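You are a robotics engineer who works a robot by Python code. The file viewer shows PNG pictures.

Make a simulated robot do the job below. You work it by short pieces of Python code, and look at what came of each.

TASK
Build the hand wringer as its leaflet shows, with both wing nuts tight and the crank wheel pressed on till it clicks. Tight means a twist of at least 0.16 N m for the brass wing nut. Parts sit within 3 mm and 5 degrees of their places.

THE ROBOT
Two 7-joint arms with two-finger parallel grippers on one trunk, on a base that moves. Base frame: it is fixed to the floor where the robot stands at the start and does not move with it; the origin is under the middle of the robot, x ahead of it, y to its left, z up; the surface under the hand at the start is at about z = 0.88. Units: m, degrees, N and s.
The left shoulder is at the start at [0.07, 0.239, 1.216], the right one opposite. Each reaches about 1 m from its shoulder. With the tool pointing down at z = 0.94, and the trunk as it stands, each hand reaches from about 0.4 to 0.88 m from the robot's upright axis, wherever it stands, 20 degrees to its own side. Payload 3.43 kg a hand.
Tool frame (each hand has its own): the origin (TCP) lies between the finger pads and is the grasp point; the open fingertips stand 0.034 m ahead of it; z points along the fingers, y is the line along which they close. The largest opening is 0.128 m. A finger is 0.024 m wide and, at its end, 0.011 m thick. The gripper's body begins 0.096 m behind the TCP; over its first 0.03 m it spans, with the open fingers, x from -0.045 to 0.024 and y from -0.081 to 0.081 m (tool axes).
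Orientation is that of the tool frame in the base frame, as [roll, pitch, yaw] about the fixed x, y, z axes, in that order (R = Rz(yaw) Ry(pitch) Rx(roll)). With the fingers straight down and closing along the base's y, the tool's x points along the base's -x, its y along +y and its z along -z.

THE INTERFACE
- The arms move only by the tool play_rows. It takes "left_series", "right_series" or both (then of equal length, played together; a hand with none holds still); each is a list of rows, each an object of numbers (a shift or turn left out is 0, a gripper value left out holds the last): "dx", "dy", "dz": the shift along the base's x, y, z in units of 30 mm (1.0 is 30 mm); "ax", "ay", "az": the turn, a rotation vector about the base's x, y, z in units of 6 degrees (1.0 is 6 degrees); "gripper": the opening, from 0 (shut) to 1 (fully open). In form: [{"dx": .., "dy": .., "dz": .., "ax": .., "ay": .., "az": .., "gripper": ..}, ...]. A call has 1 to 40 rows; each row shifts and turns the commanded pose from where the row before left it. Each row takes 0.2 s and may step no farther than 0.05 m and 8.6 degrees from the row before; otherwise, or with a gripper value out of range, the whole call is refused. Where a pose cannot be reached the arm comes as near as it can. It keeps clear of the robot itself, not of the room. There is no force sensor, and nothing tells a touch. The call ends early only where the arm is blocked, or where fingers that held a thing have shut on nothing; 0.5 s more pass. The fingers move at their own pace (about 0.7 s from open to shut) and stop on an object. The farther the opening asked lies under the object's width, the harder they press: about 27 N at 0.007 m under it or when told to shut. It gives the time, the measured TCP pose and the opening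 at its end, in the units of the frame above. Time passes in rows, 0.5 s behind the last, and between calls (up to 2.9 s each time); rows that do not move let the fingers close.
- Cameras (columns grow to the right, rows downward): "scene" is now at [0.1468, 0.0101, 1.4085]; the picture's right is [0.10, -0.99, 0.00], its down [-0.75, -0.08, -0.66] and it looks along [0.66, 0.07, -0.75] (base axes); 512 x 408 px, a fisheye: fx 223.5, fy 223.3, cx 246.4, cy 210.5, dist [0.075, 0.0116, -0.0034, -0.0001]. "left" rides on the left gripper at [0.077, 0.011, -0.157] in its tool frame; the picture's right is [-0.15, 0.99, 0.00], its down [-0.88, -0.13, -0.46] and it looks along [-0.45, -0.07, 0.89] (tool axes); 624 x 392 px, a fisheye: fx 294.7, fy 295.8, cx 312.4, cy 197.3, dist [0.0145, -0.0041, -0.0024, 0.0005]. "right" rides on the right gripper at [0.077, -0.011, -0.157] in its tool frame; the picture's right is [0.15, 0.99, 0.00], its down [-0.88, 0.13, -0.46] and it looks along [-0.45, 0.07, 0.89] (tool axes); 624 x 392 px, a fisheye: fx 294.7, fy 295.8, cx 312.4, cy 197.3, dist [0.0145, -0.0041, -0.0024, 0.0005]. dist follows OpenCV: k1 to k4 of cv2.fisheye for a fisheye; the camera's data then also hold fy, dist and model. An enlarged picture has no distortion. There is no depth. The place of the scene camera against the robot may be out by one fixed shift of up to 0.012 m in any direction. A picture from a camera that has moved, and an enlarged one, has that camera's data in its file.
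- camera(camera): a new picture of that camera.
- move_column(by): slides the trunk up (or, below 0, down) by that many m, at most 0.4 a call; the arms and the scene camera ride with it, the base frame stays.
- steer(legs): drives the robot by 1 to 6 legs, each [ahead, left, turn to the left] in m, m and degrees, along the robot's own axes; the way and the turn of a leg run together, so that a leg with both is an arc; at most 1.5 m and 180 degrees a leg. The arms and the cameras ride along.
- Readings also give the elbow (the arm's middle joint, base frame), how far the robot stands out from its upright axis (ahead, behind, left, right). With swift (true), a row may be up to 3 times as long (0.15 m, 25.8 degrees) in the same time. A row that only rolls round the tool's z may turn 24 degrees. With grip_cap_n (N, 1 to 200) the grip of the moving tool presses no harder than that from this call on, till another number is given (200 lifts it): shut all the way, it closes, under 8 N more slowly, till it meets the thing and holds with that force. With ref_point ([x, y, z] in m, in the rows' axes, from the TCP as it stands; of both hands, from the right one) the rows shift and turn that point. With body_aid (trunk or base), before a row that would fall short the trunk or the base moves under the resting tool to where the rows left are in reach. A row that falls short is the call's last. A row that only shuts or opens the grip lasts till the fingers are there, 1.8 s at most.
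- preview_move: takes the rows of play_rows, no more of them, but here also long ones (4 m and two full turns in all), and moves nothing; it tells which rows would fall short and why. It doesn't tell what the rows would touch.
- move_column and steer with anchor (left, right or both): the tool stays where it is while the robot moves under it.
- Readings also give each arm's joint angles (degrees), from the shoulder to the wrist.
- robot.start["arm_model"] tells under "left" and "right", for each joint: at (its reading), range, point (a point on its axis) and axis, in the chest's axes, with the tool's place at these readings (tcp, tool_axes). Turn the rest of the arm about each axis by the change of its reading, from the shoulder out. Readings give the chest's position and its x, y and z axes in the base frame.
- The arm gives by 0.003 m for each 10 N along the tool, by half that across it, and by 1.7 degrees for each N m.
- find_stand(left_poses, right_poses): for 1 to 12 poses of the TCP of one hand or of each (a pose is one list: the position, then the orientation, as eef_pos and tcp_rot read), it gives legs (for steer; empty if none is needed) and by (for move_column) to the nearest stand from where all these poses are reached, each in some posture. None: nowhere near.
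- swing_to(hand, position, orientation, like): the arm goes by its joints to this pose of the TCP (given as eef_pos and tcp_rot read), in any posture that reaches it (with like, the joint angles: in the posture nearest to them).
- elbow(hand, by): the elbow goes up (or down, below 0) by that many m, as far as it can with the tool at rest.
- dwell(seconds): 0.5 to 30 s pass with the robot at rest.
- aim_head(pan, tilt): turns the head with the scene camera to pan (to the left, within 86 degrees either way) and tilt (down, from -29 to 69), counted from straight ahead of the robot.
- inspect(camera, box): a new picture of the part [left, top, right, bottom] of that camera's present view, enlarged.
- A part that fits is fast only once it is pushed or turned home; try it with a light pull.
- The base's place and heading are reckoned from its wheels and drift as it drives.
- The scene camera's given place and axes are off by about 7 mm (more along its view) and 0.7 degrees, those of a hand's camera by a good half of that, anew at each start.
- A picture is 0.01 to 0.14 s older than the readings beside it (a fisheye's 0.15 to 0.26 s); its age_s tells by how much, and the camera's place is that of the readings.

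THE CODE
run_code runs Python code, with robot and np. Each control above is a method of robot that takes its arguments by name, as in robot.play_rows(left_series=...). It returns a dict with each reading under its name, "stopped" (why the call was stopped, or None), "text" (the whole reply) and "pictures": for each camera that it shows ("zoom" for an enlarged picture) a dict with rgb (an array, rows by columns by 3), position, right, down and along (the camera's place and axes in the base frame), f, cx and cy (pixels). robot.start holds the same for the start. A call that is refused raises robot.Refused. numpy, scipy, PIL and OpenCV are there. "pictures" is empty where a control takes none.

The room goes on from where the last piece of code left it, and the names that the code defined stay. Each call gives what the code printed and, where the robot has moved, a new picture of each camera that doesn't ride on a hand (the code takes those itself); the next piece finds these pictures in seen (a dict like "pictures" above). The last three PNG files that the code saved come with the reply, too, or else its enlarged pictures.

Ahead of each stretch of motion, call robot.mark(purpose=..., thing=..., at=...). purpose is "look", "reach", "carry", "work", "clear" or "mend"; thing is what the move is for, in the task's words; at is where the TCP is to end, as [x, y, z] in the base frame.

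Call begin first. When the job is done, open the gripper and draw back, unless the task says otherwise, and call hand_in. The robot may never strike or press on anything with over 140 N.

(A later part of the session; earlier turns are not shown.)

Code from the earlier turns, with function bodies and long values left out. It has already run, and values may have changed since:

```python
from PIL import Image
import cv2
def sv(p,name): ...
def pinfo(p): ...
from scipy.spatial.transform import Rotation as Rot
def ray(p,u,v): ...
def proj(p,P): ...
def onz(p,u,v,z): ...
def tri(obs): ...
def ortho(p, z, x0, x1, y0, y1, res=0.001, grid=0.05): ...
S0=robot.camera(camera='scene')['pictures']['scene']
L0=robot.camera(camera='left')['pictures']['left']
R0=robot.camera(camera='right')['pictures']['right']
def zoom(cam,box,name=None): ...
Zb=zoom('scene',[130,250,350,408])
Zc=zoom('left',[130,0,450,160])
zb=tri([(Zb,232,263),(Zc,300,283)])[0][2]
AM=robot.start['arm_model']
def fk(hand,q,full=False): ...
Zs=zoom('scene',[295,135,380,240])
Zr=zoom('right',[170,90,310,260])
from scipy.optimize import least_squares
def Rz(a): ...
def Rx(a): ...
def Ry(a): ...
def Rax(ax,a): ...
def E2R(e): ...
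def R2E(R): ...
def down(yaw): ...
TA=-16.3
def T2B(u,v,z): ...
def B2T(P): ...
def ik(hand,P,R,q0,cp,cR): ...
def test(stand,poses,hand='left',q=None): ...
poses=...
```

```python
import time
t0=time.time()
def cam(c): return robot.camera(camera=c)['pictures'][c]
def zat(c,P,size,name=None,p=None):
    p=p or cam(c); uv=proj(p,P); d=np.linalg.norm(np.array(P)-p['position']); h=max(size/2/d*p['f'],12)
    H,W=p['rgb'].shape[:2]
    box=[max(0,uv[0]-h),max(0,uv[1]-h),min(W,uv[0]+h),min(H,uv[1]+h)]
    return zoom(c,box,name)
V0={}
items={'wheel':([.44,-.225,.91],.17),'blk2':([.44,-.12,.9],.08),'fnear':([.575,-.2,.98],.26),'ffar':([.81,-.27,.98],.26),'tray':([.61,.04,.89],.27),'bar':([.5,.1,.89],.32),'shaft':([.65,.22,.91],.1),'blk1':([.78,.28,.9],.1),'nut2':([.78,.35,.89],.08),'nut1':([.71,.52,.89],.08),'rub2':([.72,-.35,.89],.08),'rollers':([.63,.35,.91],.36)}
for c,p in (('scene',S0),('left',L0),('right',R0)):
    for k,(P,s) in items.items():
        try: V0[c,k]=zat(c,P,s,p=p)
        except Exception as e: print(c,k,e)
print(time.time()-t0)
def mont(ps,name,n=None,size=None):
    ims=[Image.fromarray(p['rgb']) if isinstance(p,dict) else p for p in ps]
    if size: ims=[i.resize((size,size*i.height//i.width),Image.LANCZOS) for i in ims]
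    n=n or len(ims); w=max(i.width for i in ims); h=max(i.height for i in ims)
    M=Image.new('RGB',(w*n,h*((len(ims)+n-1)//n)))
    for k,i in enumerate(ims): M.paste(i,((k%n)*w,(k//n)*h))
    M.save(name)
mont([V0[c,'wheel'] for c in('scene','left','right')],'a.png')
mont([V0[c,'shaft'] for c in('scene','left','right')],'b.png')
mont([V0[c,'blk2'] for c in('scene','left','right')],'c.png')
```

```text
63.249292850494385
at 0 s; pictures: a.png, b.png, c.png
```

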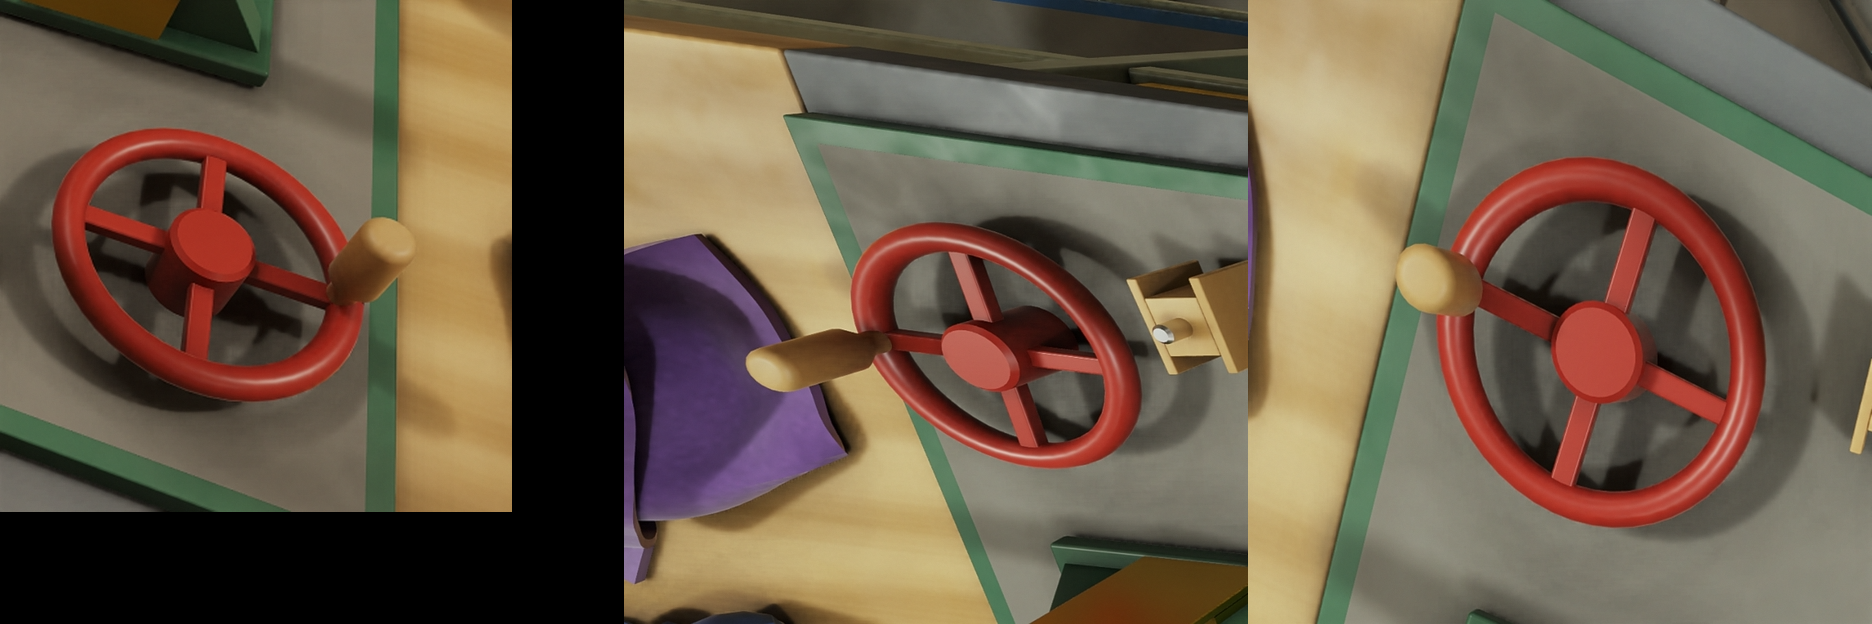

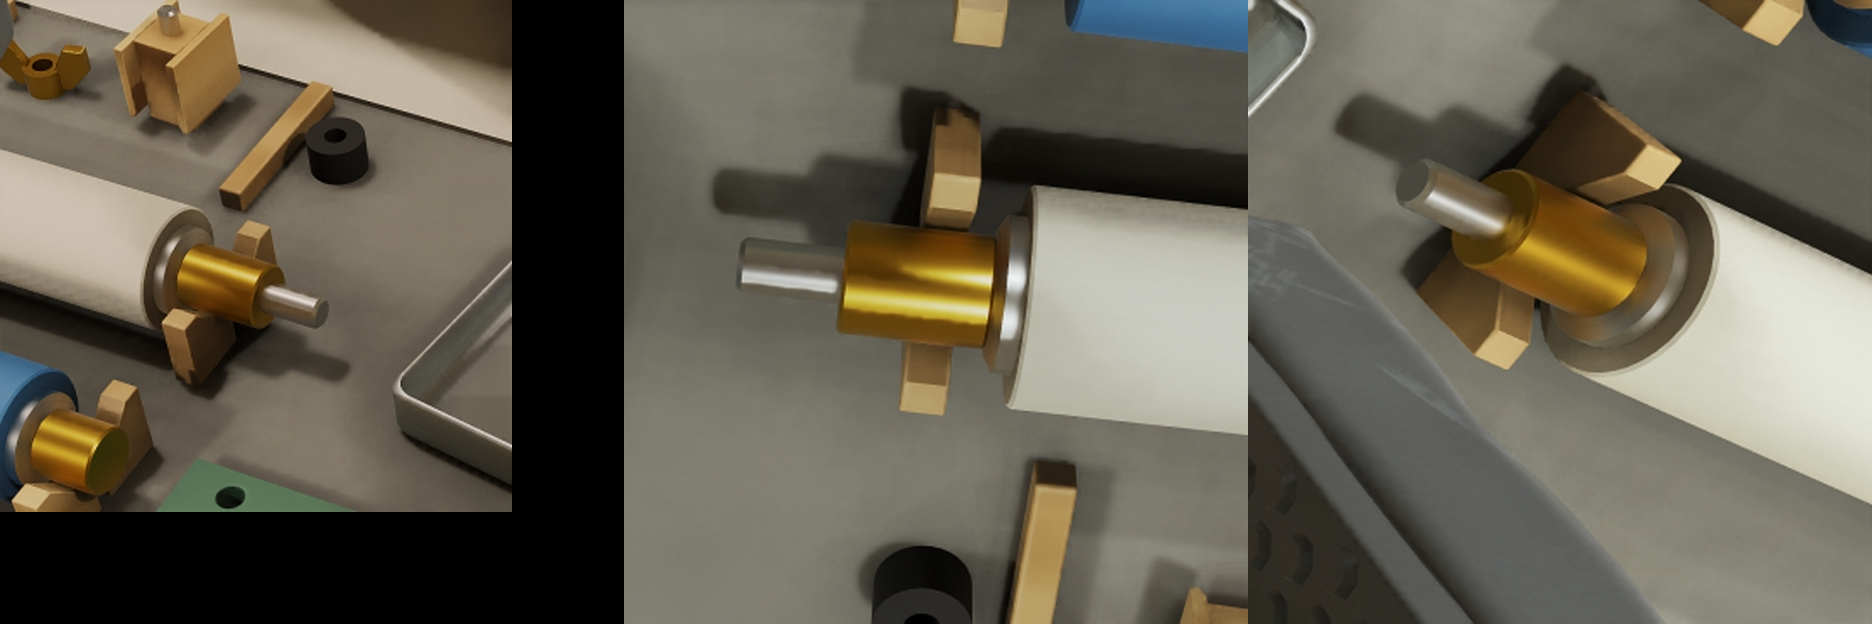

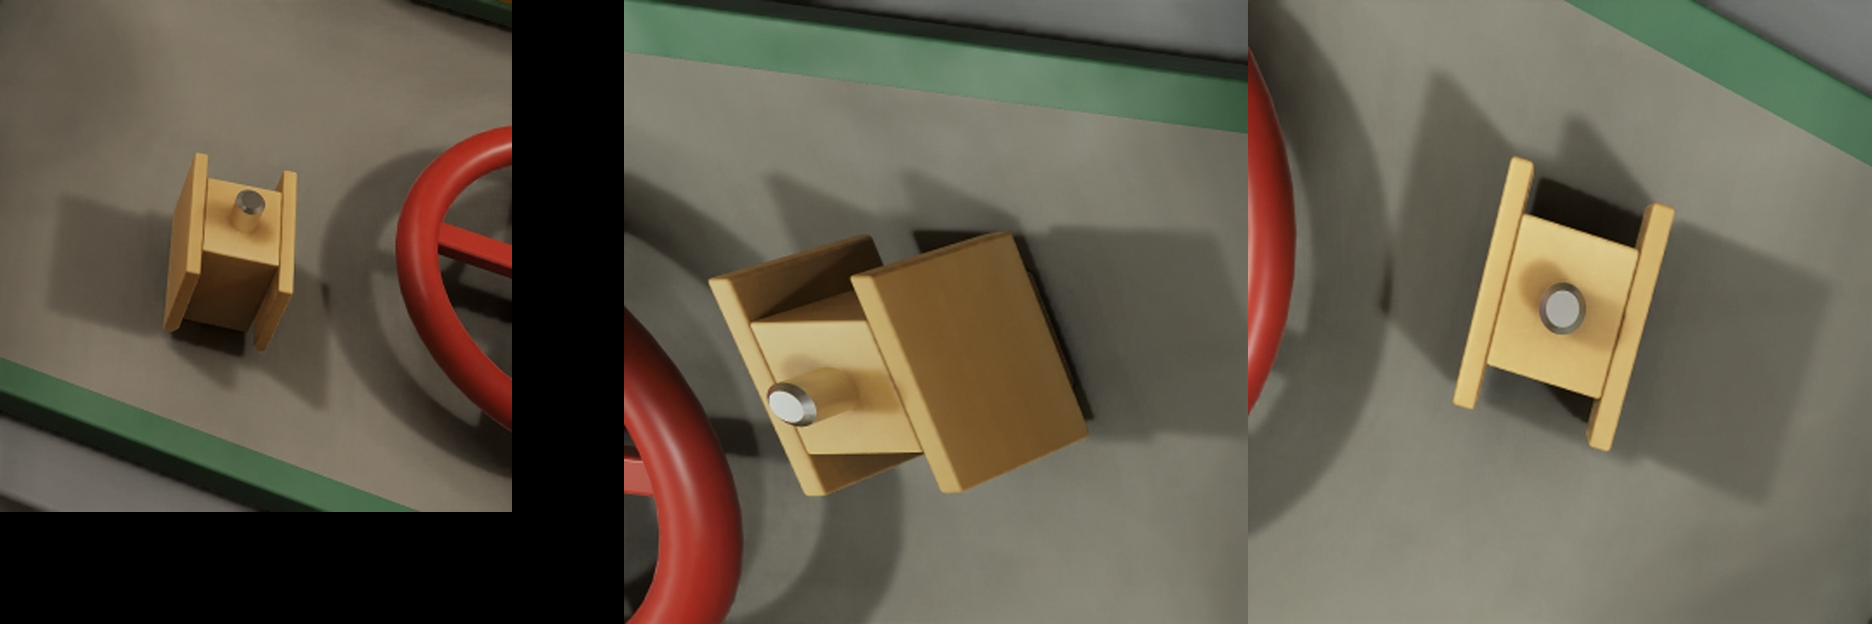

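```python
ST=dict(robot.start)
def upd(r,show=True):
    global ST
    ST.update({k:v for k,v in r.items() if k not in('pictures',)})
    if r.get('stopped'): print('STOPPED',r['stopped'])
    if show: print(r['text'])
    return r
LOOK=T2B(.85,.44,1.24)
robot.mark(purpose='look',thing='leaflet',at=LOOK.round(3).tolist())
r=upd(robot.move_column(by=0.12),False)
r=upd(robot.steer(legs=[[0.037,0.041,-41.3]]))
```

```text
time_s: 4.6
left_eef_pos: [0.5607, -0.0843, 1.3054]
left_tcp_rot: [-179.8, -0.1, 138.9]
left_gripper_width: 0.128
left_joint angles: [112.5, 52.1, -81.8, 122.1, 116.0, -103.8, 74.3]
left_elbow: [0.6657, 0.2203, 1.4476]
right_eef_pos: [0.3577, -0.3949, 1.342]
right_tcp_rot: [-180.0, -0.1, 138.7]
right_gripper_width: 0.128
right_joint angles: [119.0, 31.0, -89.3, 106.6, -61.6, 97.4, -102.2]
right_elbow: [0.0677, -0.5648, 1.5223]
trunk travel left (down, up): [-0.815, 0.125]
robot x, y, heading: [0.0498, 0.0224, -41.4]
stands out: [0.557, 0.299, 0.632, 0.496]
chest position: [0.0539, 0.0232, 1.3342]
chest axes: [[0.7521, -0.659, -0.0039], [0.659, 0.7521, -0.001], [0.0036, -0.0018, 1.0]]
head pan, tilt: [5.8, 48.3]
at 5 s; pictures: scene
```

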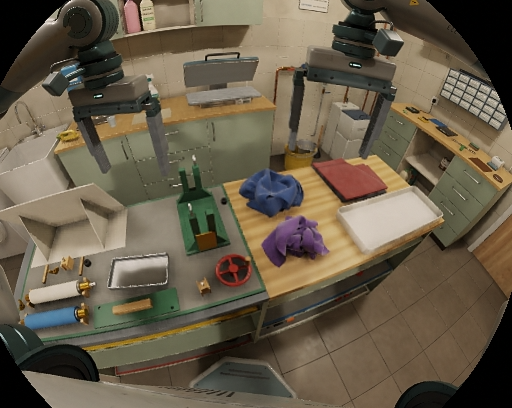

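```python
FE={'holeL':[.555,.20,.88],'holeR':[.44,-.01,.88],'studN':[.582,-.18,1.089],'studF':[.785,-.295,1.089],'pin1':[.78,.275,.92],'pin2':[.438,-.12,.92],'rub1':[.745,.20,.89],'rub2':[.715,-.35,.89],'hub':[.44,-.225,.91],'nut1':[.705,.51,.885],'nut2':[.785,.34,.885]}
FE={k:np.array(v) for k,v in FE.items()}
VIEWS={}
def snap(name,c,feats=(),extra={},size=0.1):
    r=robot.camera(camera=c); p=r['pictures'][c]
    v=VIEWS.setdefault(name,{'cam':c,'full':p,'z':{},'st':dict(ST)})
    H,W=p['rgb'].shape[:2]
    todo={k:(FE[k],size) for k in feats}; todo.update(extra)
    for k,(P,s) in todo.items():
        uv=proj(p,P)
        if 5<uv[0]<W-5 and 3<uv[1]<H-5: v['z'][k]=zat(c,P,s,p=p)
    return v
v=snap('L1','left',['holeL','holeR','studN','studF','pin2','rub2','hub','rub1','pin1'],{'fnear':items['fnear'],'ffar':items['ffar'],'tray':items['tray']})
sv(v['full'],'a.png'); mont([v['z'][k] for k in('fnear','ffar','tray')],'b.png')
def pose(hand): return np.array(ST[hand+'_eef_pos']),E2R(ST[hand+'_tcp_rot'])
CMD={h:list(pose(h))+[1.0] for h in('left','right')}
from scipy.ndimage import gaussian_filter1d
def plan(hand,wps,v=0.04,w=7.5,blend=0.6,ease=True):
    # wps: list of (P,R or None,grip width or None); v m/row; w deg/row
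    P,R,g=CMD[hand]; K=[(np.array(P),R,g)]
    for wp in wps:
        wp=list(wp)+[None]*(3-len(wp))
        K.append((np.array(wp[0],float) if wp[0] is not None else K[-1][0],wp[1] if wp[1] is not None else K[-1][1],wp[2]/0.128 if wp[2] is not None else K[-1][2]))
    vs=v if hasattr(v,'__len__') else [v]*len(wps)
    ds=0.02; Ps=[K[0][0]];Qs=[Rot.from_matrix(K[0][1]).as_quat()];Gs=[K[0][2]]
    for a,b,vv in zip(K[:-1],K[1:],vs):
        rv=Rot.from_matrix(b[1]@a[1].T).as_rotvec()
        L=max(np.linalg.norm(b[0]-a[0])/vv,np.degrees(np.linalg.norm(rv))/w,abs(b[2]-a[2])/0.3,ds)
        n=int(np.ceil(L/ds))
        for t in np.arange(1,n+1)/n:
            Ps.append(a[0]+t*(b[0]-a[0])); q=(Rot.from_rotvec(rv*t)*Rot.from_matrix(a[1])).as_quat()
            Qs.append(q if q@Qs[-1]>0 else -q); Gs.append(a[2]+t*(b[2]-a[2]))
    D=np.c_[np.array(Ps),np.array(Qs)]; Gs=np.array(Gs); N=len(D)
    if blend and len(wps)>1:
        sg=blend/ds; m=min(int(4*sg)+1,N-1)
        E=np.r_[2*D[0]-D[m:0:-1],D,2*D[-1]-D[-2:-m-2:-1]]; D2=gaussian_filter1d(E,sg,axis=0,mode='nearest')[m:m+N]; D2[0]=D[0];D2[-1]=D[-1]; D=D2
    L=(N-1)*ds; n=1
    while True:
        wt=np.minimum(1,np.minimum(np.arange(1,n+1),np.arange(n,0,-1))*0.4) if ease else np.ones(n)
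        if wt.sum()>=L-1e-9: break
        n+=1
    s=np.r_[0,np.cumsum(wt)/wt.sum()]*(N-1)
    X=np.array([np.interp(s,np.arange(N),D[:,j]) for j in range(7)]).T; G=np.interp(s,np.arange(N),Gs)
    rows=[]
    for i in range(1,n+1):
        d=(X[i,:3]-X[i-1,:3])/0.03; a=np.degrees((Rot.from_quat(X[i,3:])*Rot.from_quat(X[i-1,3:]).inv()).as_rotvec())/6
        row=dict(zip(('dx','dy','dz','ax','ay','az'),[float(x) for x in np.r_[d,a]]))
        if abs(G[i]-G[i-1])>1e-9: row['gripper']=float(np.clip(G[i],0,1))
        rows.append(row)
    return rows,K[-1]
def stat(hand):
    P,R=pose(hand); Pc,Rc,g=CMD[hand]
    print(hand,'t',ST['time_s'],'P',P,'err mm',((P-Pc)*1000).round(1),'rot err',np.degrees(Rot.from_matrix(R@Rc.T).as_rotvec()).round(2),'w',ST[hand+'_gripper_width'],'q',ST[hand+'_joint angles'],'elb z',ST[hand+'_elbow'][2],'chest',ST['chest position'])
def prev(hand,wps,**k):
    rows,_=plan(hand,wps,**k); print(len(rows),'rows;',robot.preview_move(**{hand+'_series':rows[:40]})['text'])
def go(hand,wps,cap=None,**k):
    rows,end=plan(hand,wps,**k)
    for i in range(0,len(rows),40):
        a={hand+'_series':rows[i:i+40]}
        if cap: a['grip_cap_n']=cap
        r=upd(robot.play_rows(**a),False)
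        if r['stopped']:
            print(r['text']); CMD[hand]=list(pose(hand))+[end[2]]; return r
    CMD[hand]=list(end); stat(hand); return r
RL=Rz(TA)@Ry(8)@down(10)
W=[(T2B(.66,.25,1.29),down(75+TA)),(T2B(.86,.44,1.25),RL)]
prev('left',W)
```

```text
22 rows; every row is in reach
at 5 s; pictures: scene, a.png, b.png
```

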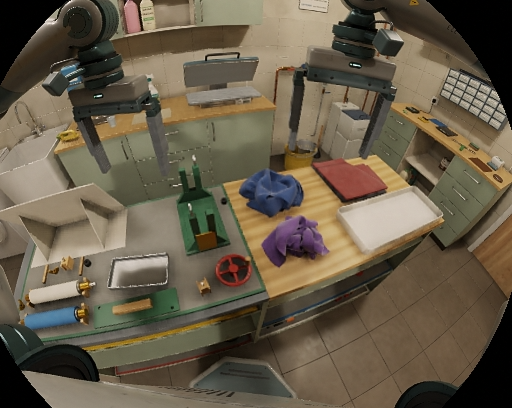

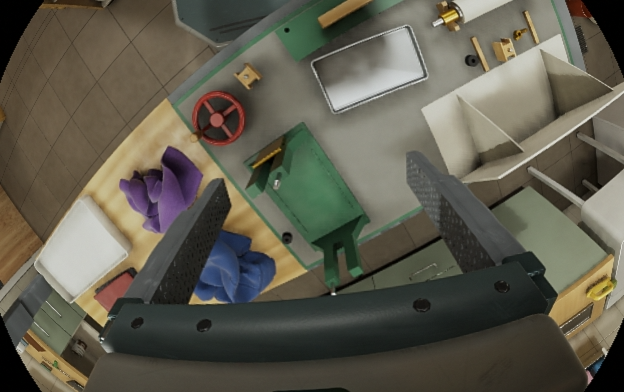

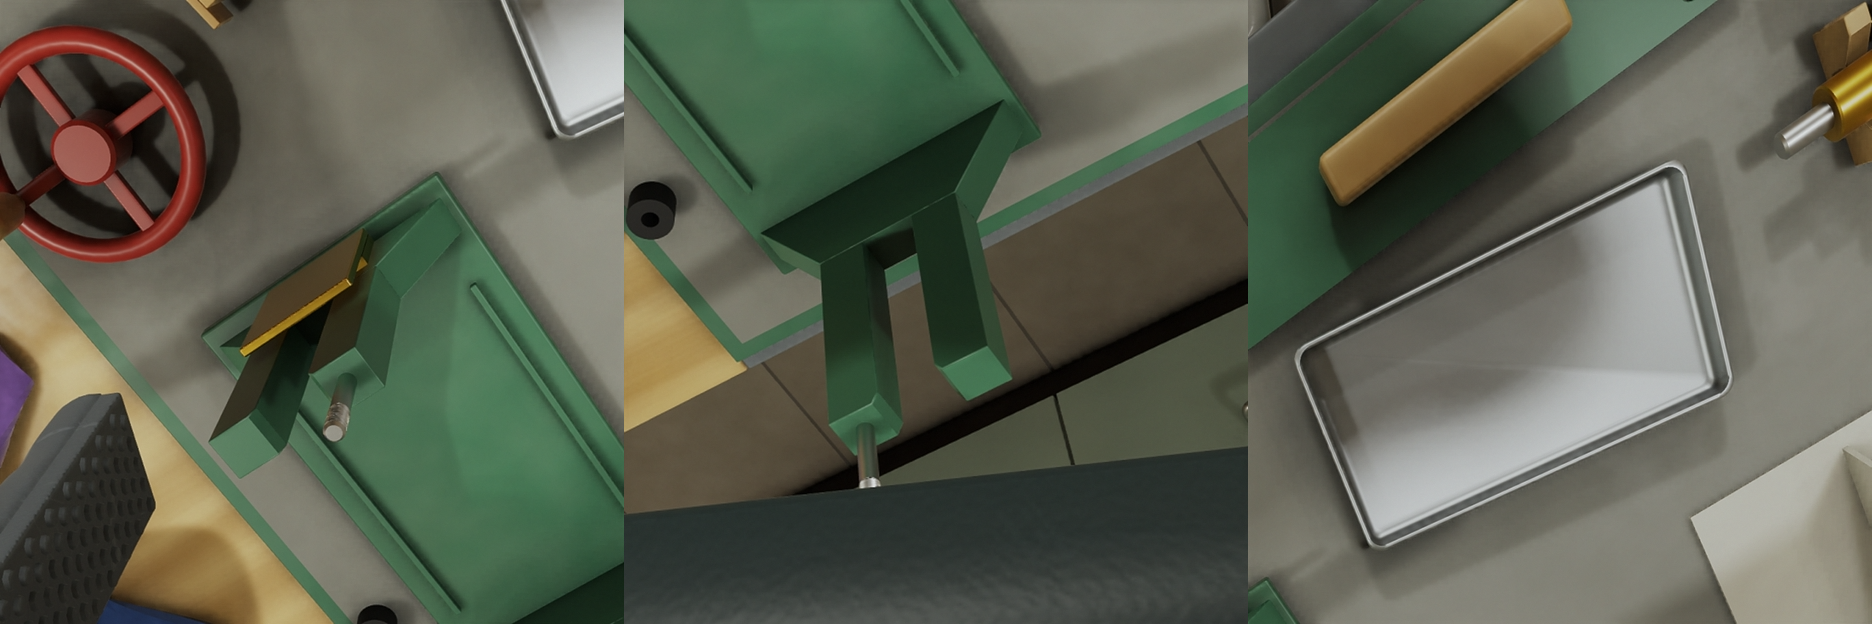

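```python
robot.mark(purpose='look',thing='leaflet',at=W[-1][0].round(3).tolist())
r=go('left',W)
r=upd(robot.aim_head(pan=28,tilt=48),False)
v=snap('L2','left',[],{'card':(T2B(.812,.459,1.012),.45)})
sv(v['full'],'a.png'); sv(v['z']['card'],'b.png')
```

```text
left t 10.3 P [0.9459 0.1807 1.2514] err mm [-3.  -0.2  1.4] rot err [-0.07  0.23  0.12] w 0.128 q [103.8, 61.7, -85.1, 46.6, 84.5, -114.7, -160.3] elb z 1.3972 chest [0.0541, 0.0237, 1.3358]
at 12 s; pictures: scene, a.png, b.png
```

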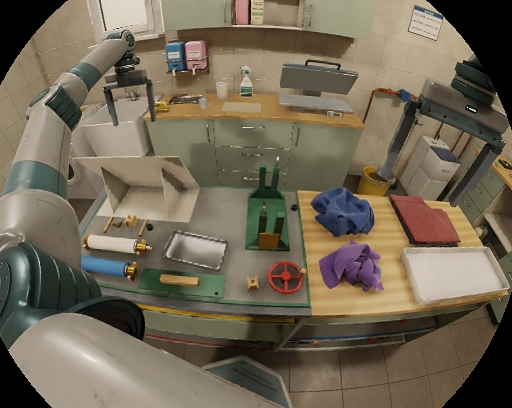

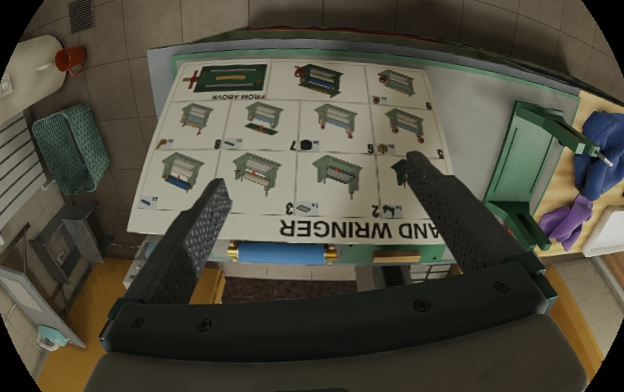

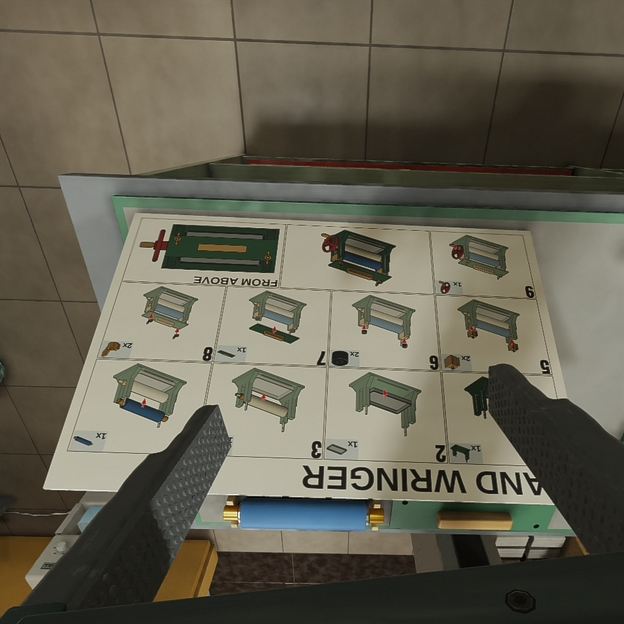

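```python
pc=v['z']['card']; pf=v['full']
# card plane from three seen corners (0.40 x 0.30)
obs={(0.4,0):(44,490),(0.4,0.3):(133,209),(0,0.3):(531,231),(0.2,0):None}
rs=[ray(pc,*uv) for uv in [(44,490),(133,209),(531,231)]]
def f(t):
    X=[o+d*a for (o,d),a in zip(rs,t)]
    return [np.linalg.norm(X[0]-X[1])-.3,np.linalg.norm(X[1]-X[2])-.4,np.linalg.norm(X[0]-X[2])-.5]
t=least_squares(f,[.38,.55,.55]).x; TR,BR,BL=[o+d*a for (o,d),a in zip(rs,t)]; TL=TR+BL-BR; print(TL,TR,BR,BL)
def rect(p,O,A,B,w,h):
    a,b=np.meshgrid(np.linspace(0,1,w),np.linspace(0,1,h))
    uv=proj(p,O+a[...,None]*A+b[...,None]*B).astype(np.float32)
    return Image.fromarray(cv2.remap(p['rgb'],uv[...,0],uv[...,1],cv2.INTER_CUBIC))
A_=TR-TL;B_=BL-TL; tiles=[]
for j in range(3):
    for i in range(4):
        O=TL+A_*(0.02+i*.24)+B_*(0.09+j*.3)
        z=zat('left',O+A_*.12+B_*.15,0.14,p=pf)
        tiles.append(rect(z,O,A_*.24,B_*.3,480,450))
mont(tiles[:4],'a.png');mont(tiles[4:8],'b.png');mont(tiles[8:],'c.png')
```

```text
[0.7509 0.1239 1.2016] [0.8534 0.4983 1.105 ] [1.0382 0.3931 0.8934] [0.9357 0.0187 0.99  ]
at 12 s; pictures: a.png, b.png, c.png
```

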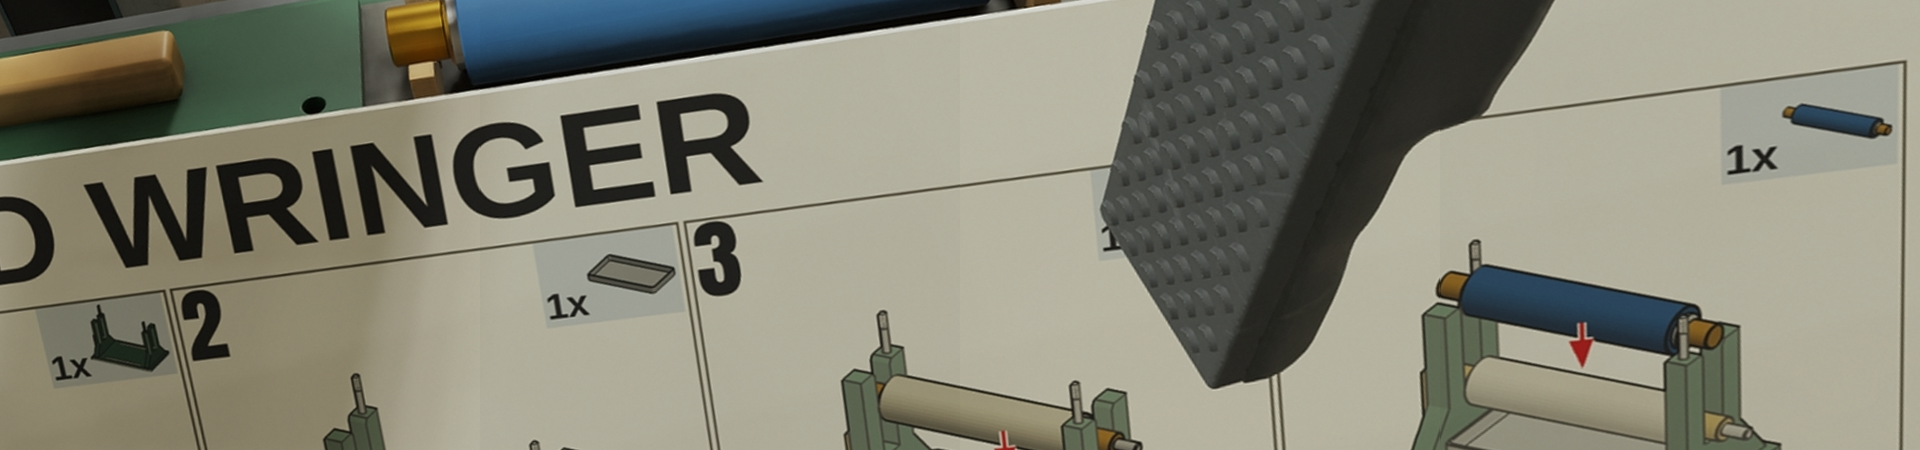

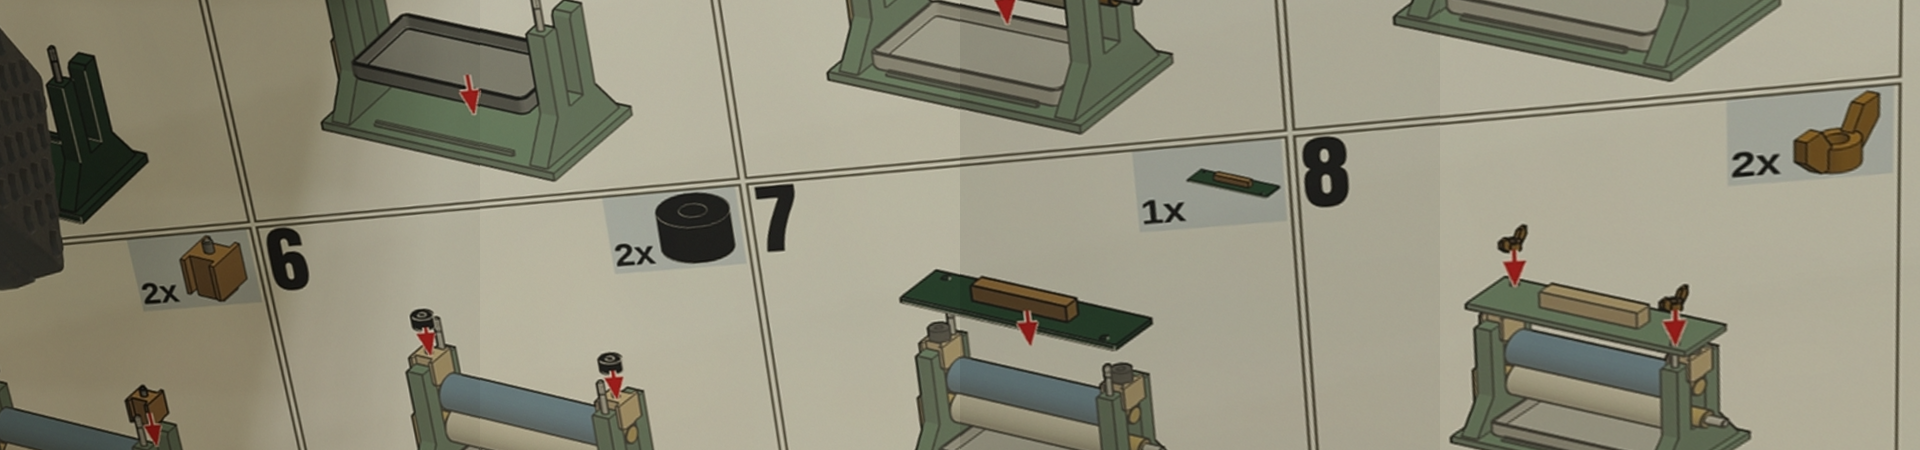

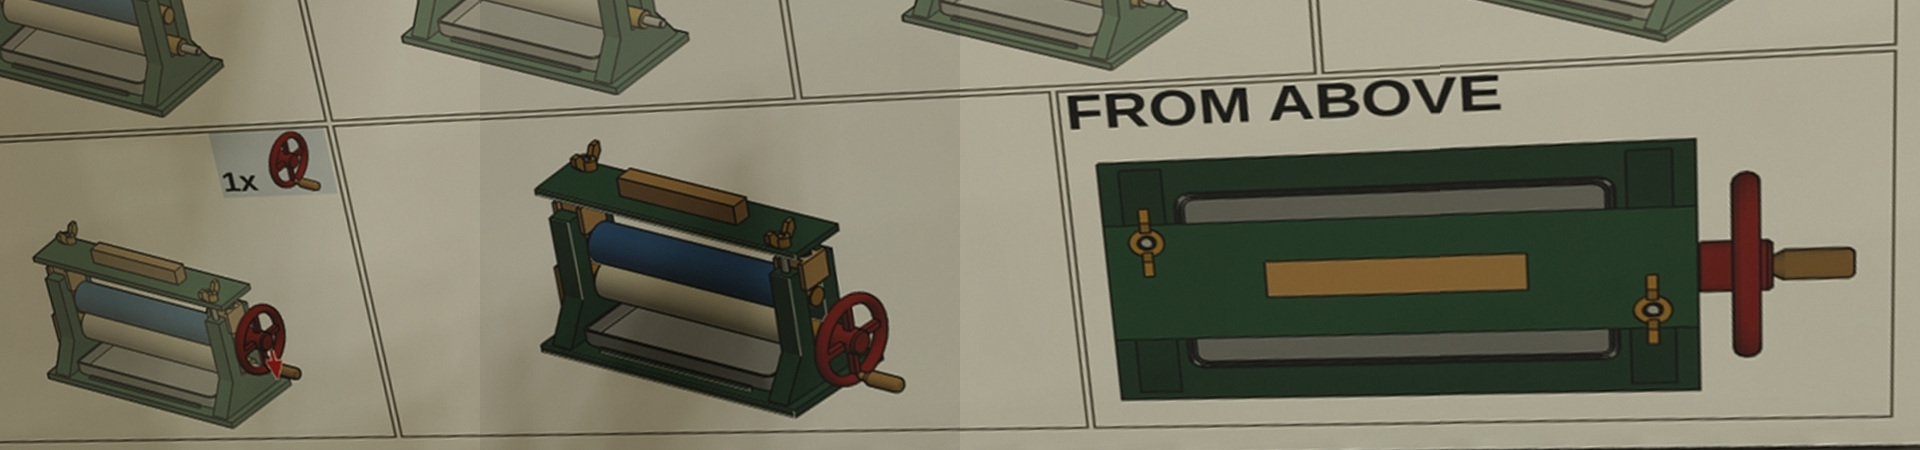

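```python
BR=onz(pc,133,209,.876);BL=onz(pc,531,231,.876);A_=BR-BL;o,d=ray(pc,44,490);TR=o+d*((BR-o)@A_)/(d@A_);B_=BR-TR;TL=TR-A_
print(TL,TR,BR,BL,np.linalg.norm(A_),np.linalg.norm(B_))
def panel(a0,a1,b0,b1,ppm=6000):
    O=TL+A_*a0+B_*b0; z=zat('left',O+A_*(a1-a0)/2+B_*(b1-b0)/2,(a1-a0)*0.42,p=pf)
    return rect(z,O,A_*(a1-a0),B_*(b1-b0),int(np.linalg.norm(A_)*(a1-a0)*ppm),int(np.linalg.norm(B_)*(b1-b0)*ppm))
PA=panel(.62,1,.67,1,7000);PA.save('a.png')
mont([panel(.3,.6,.67,1),panel(0.02,.27,.67,1),panel(0.02,.27,.38,.7)],'b.png')
v=snap('L2','left',['holeL','studF','studN'],{'ffar':items['ffar'],'fnear':items['fnear']})
mont([v['z']['ffar'],v['z']['fnear']],'c.png')
```

```text
[0.7469 0.0297 1.1447] [0.8795 0.4512 1.1447] [1.038  0.4013 0.876 ] [ 0.9054 -0.0202  0.876 ] 0.44186990770342127 0.31596083289294946
at 12 s; pictures: a.png, c.png
```

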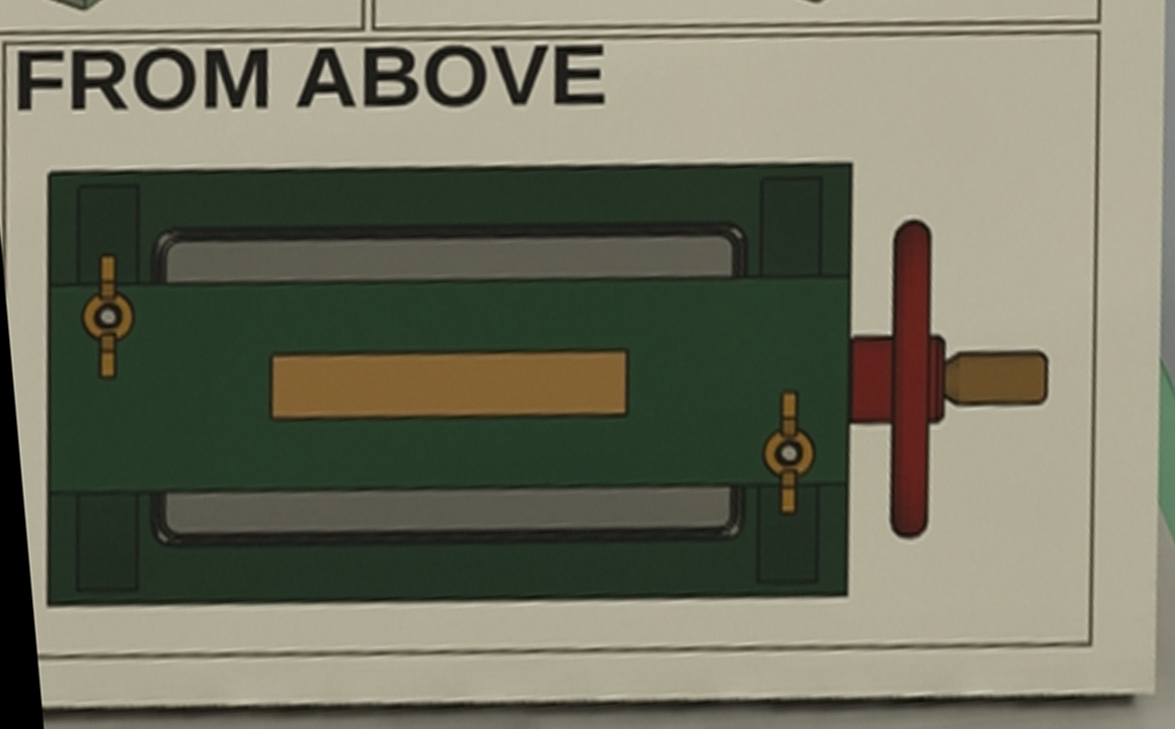

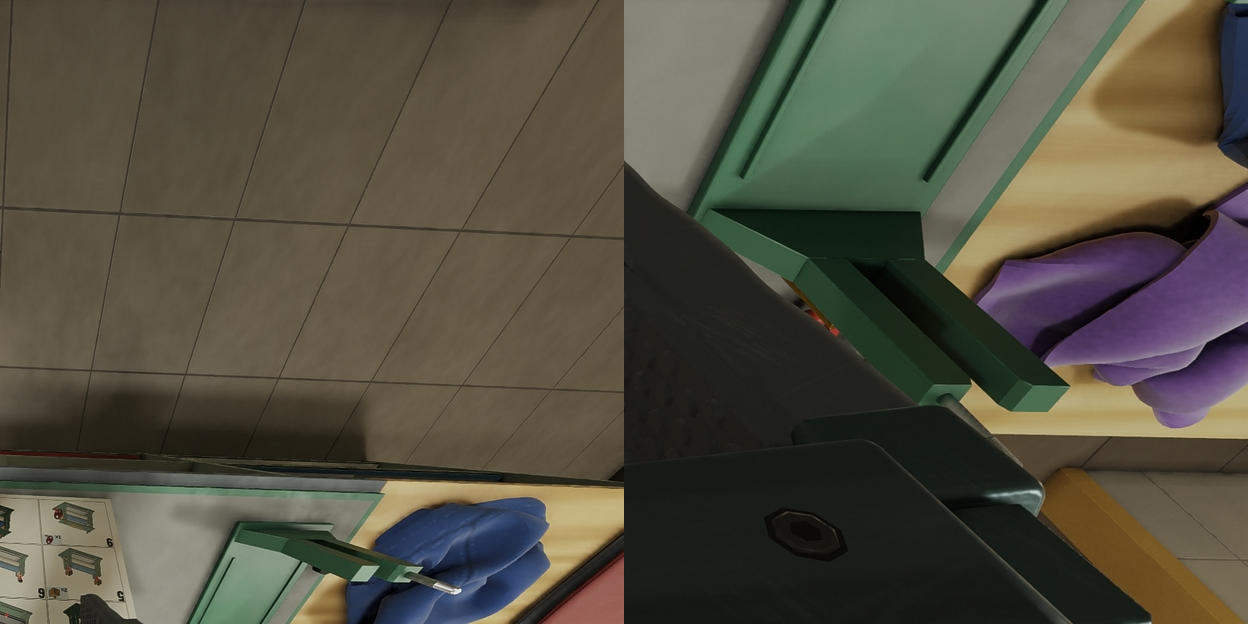

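View /workdir/runs/start0/b.png

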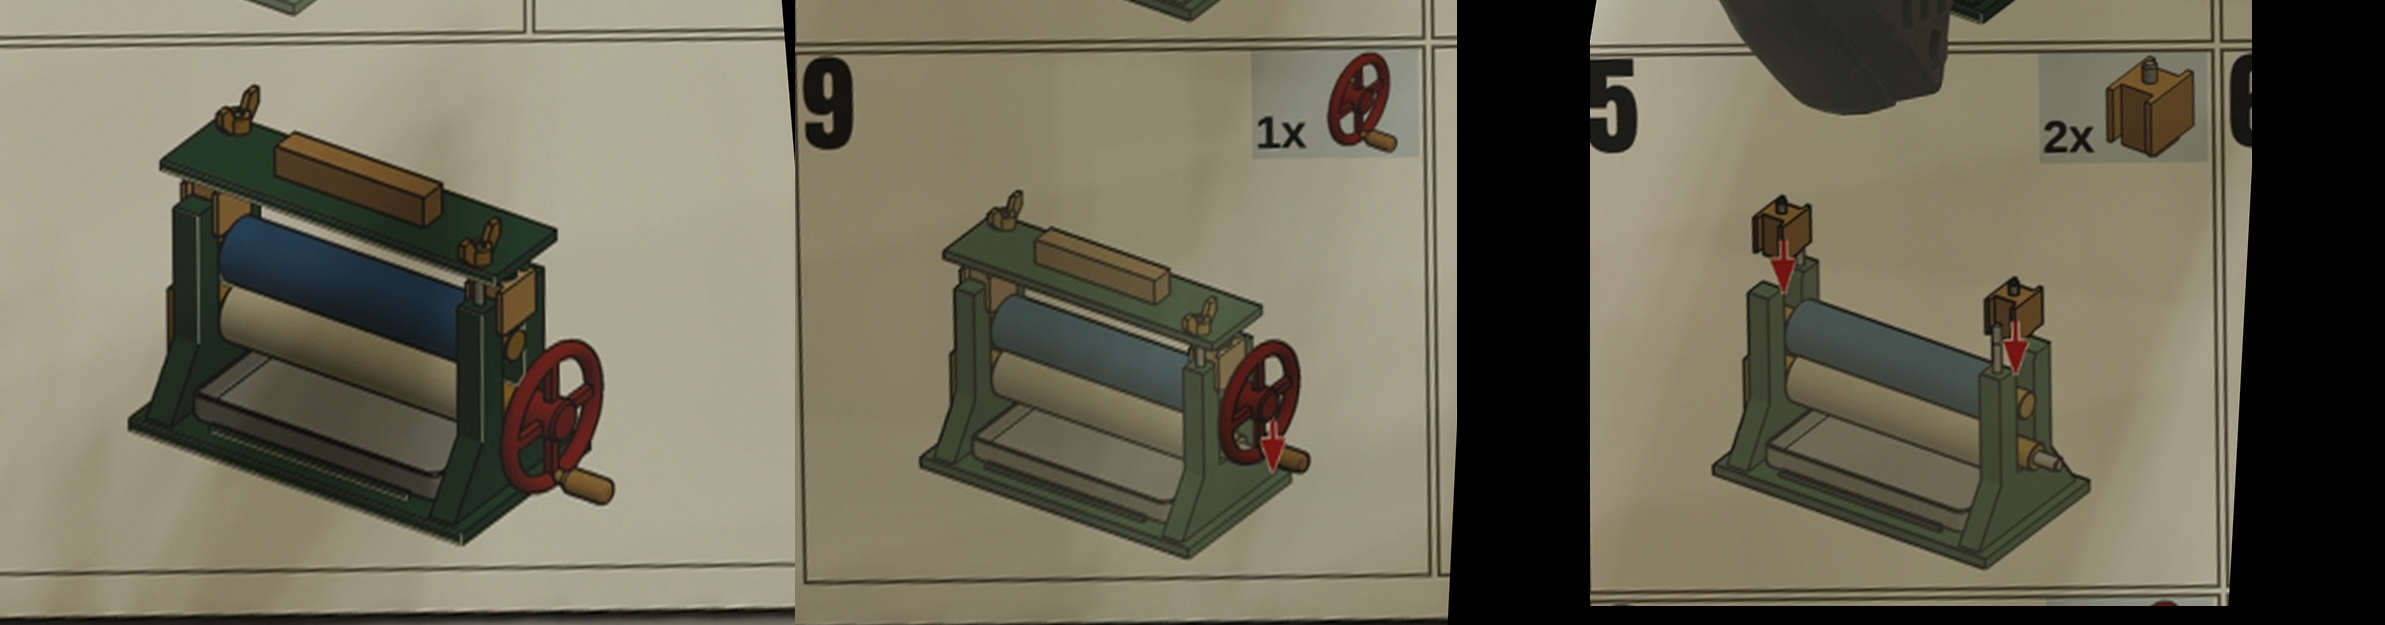

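```python
v=snap('L2','left',[],{'ffar':([.81,-.25,.96],.16)})
vs=snap('S1','scene',list(FE),{k:items[k] for k in('fnear','ffar','tray','bar','wheel','rollers')})
vr=snap('R1','right',['studN','studF','pin2','rub2','hub','holeR'],{k:items[k] for k in('fnear','wheel')})
mont([vs['z'][k] for k in('fnear','ffar','tray')],'a.png')
mont([v['z']['ffar'],vr['full']],'c.png')
print({k:z['f'] for k,z in vs['z'].items()})
```

```text
{'holeL': 1910.0, 'holeR': 1910.0, 'studN': 1910.0, 'studF': 1910.0, 'pin1': 1910.0, 'pin2': 1910.0, 'rub1': 1910.0, 'rub2': 1910.0, 'hub': 1910.0, 'nut1': 1910.0, 'nut2': 1910.0, 'fnear': 1312.3, 'ffar': 1637.6, 'tray': 1334.1, 'bar': 965.5, 'wheel': 1895.0, 'rollers': 806.5}
at 12 s; pictures: a.png, c.png
```

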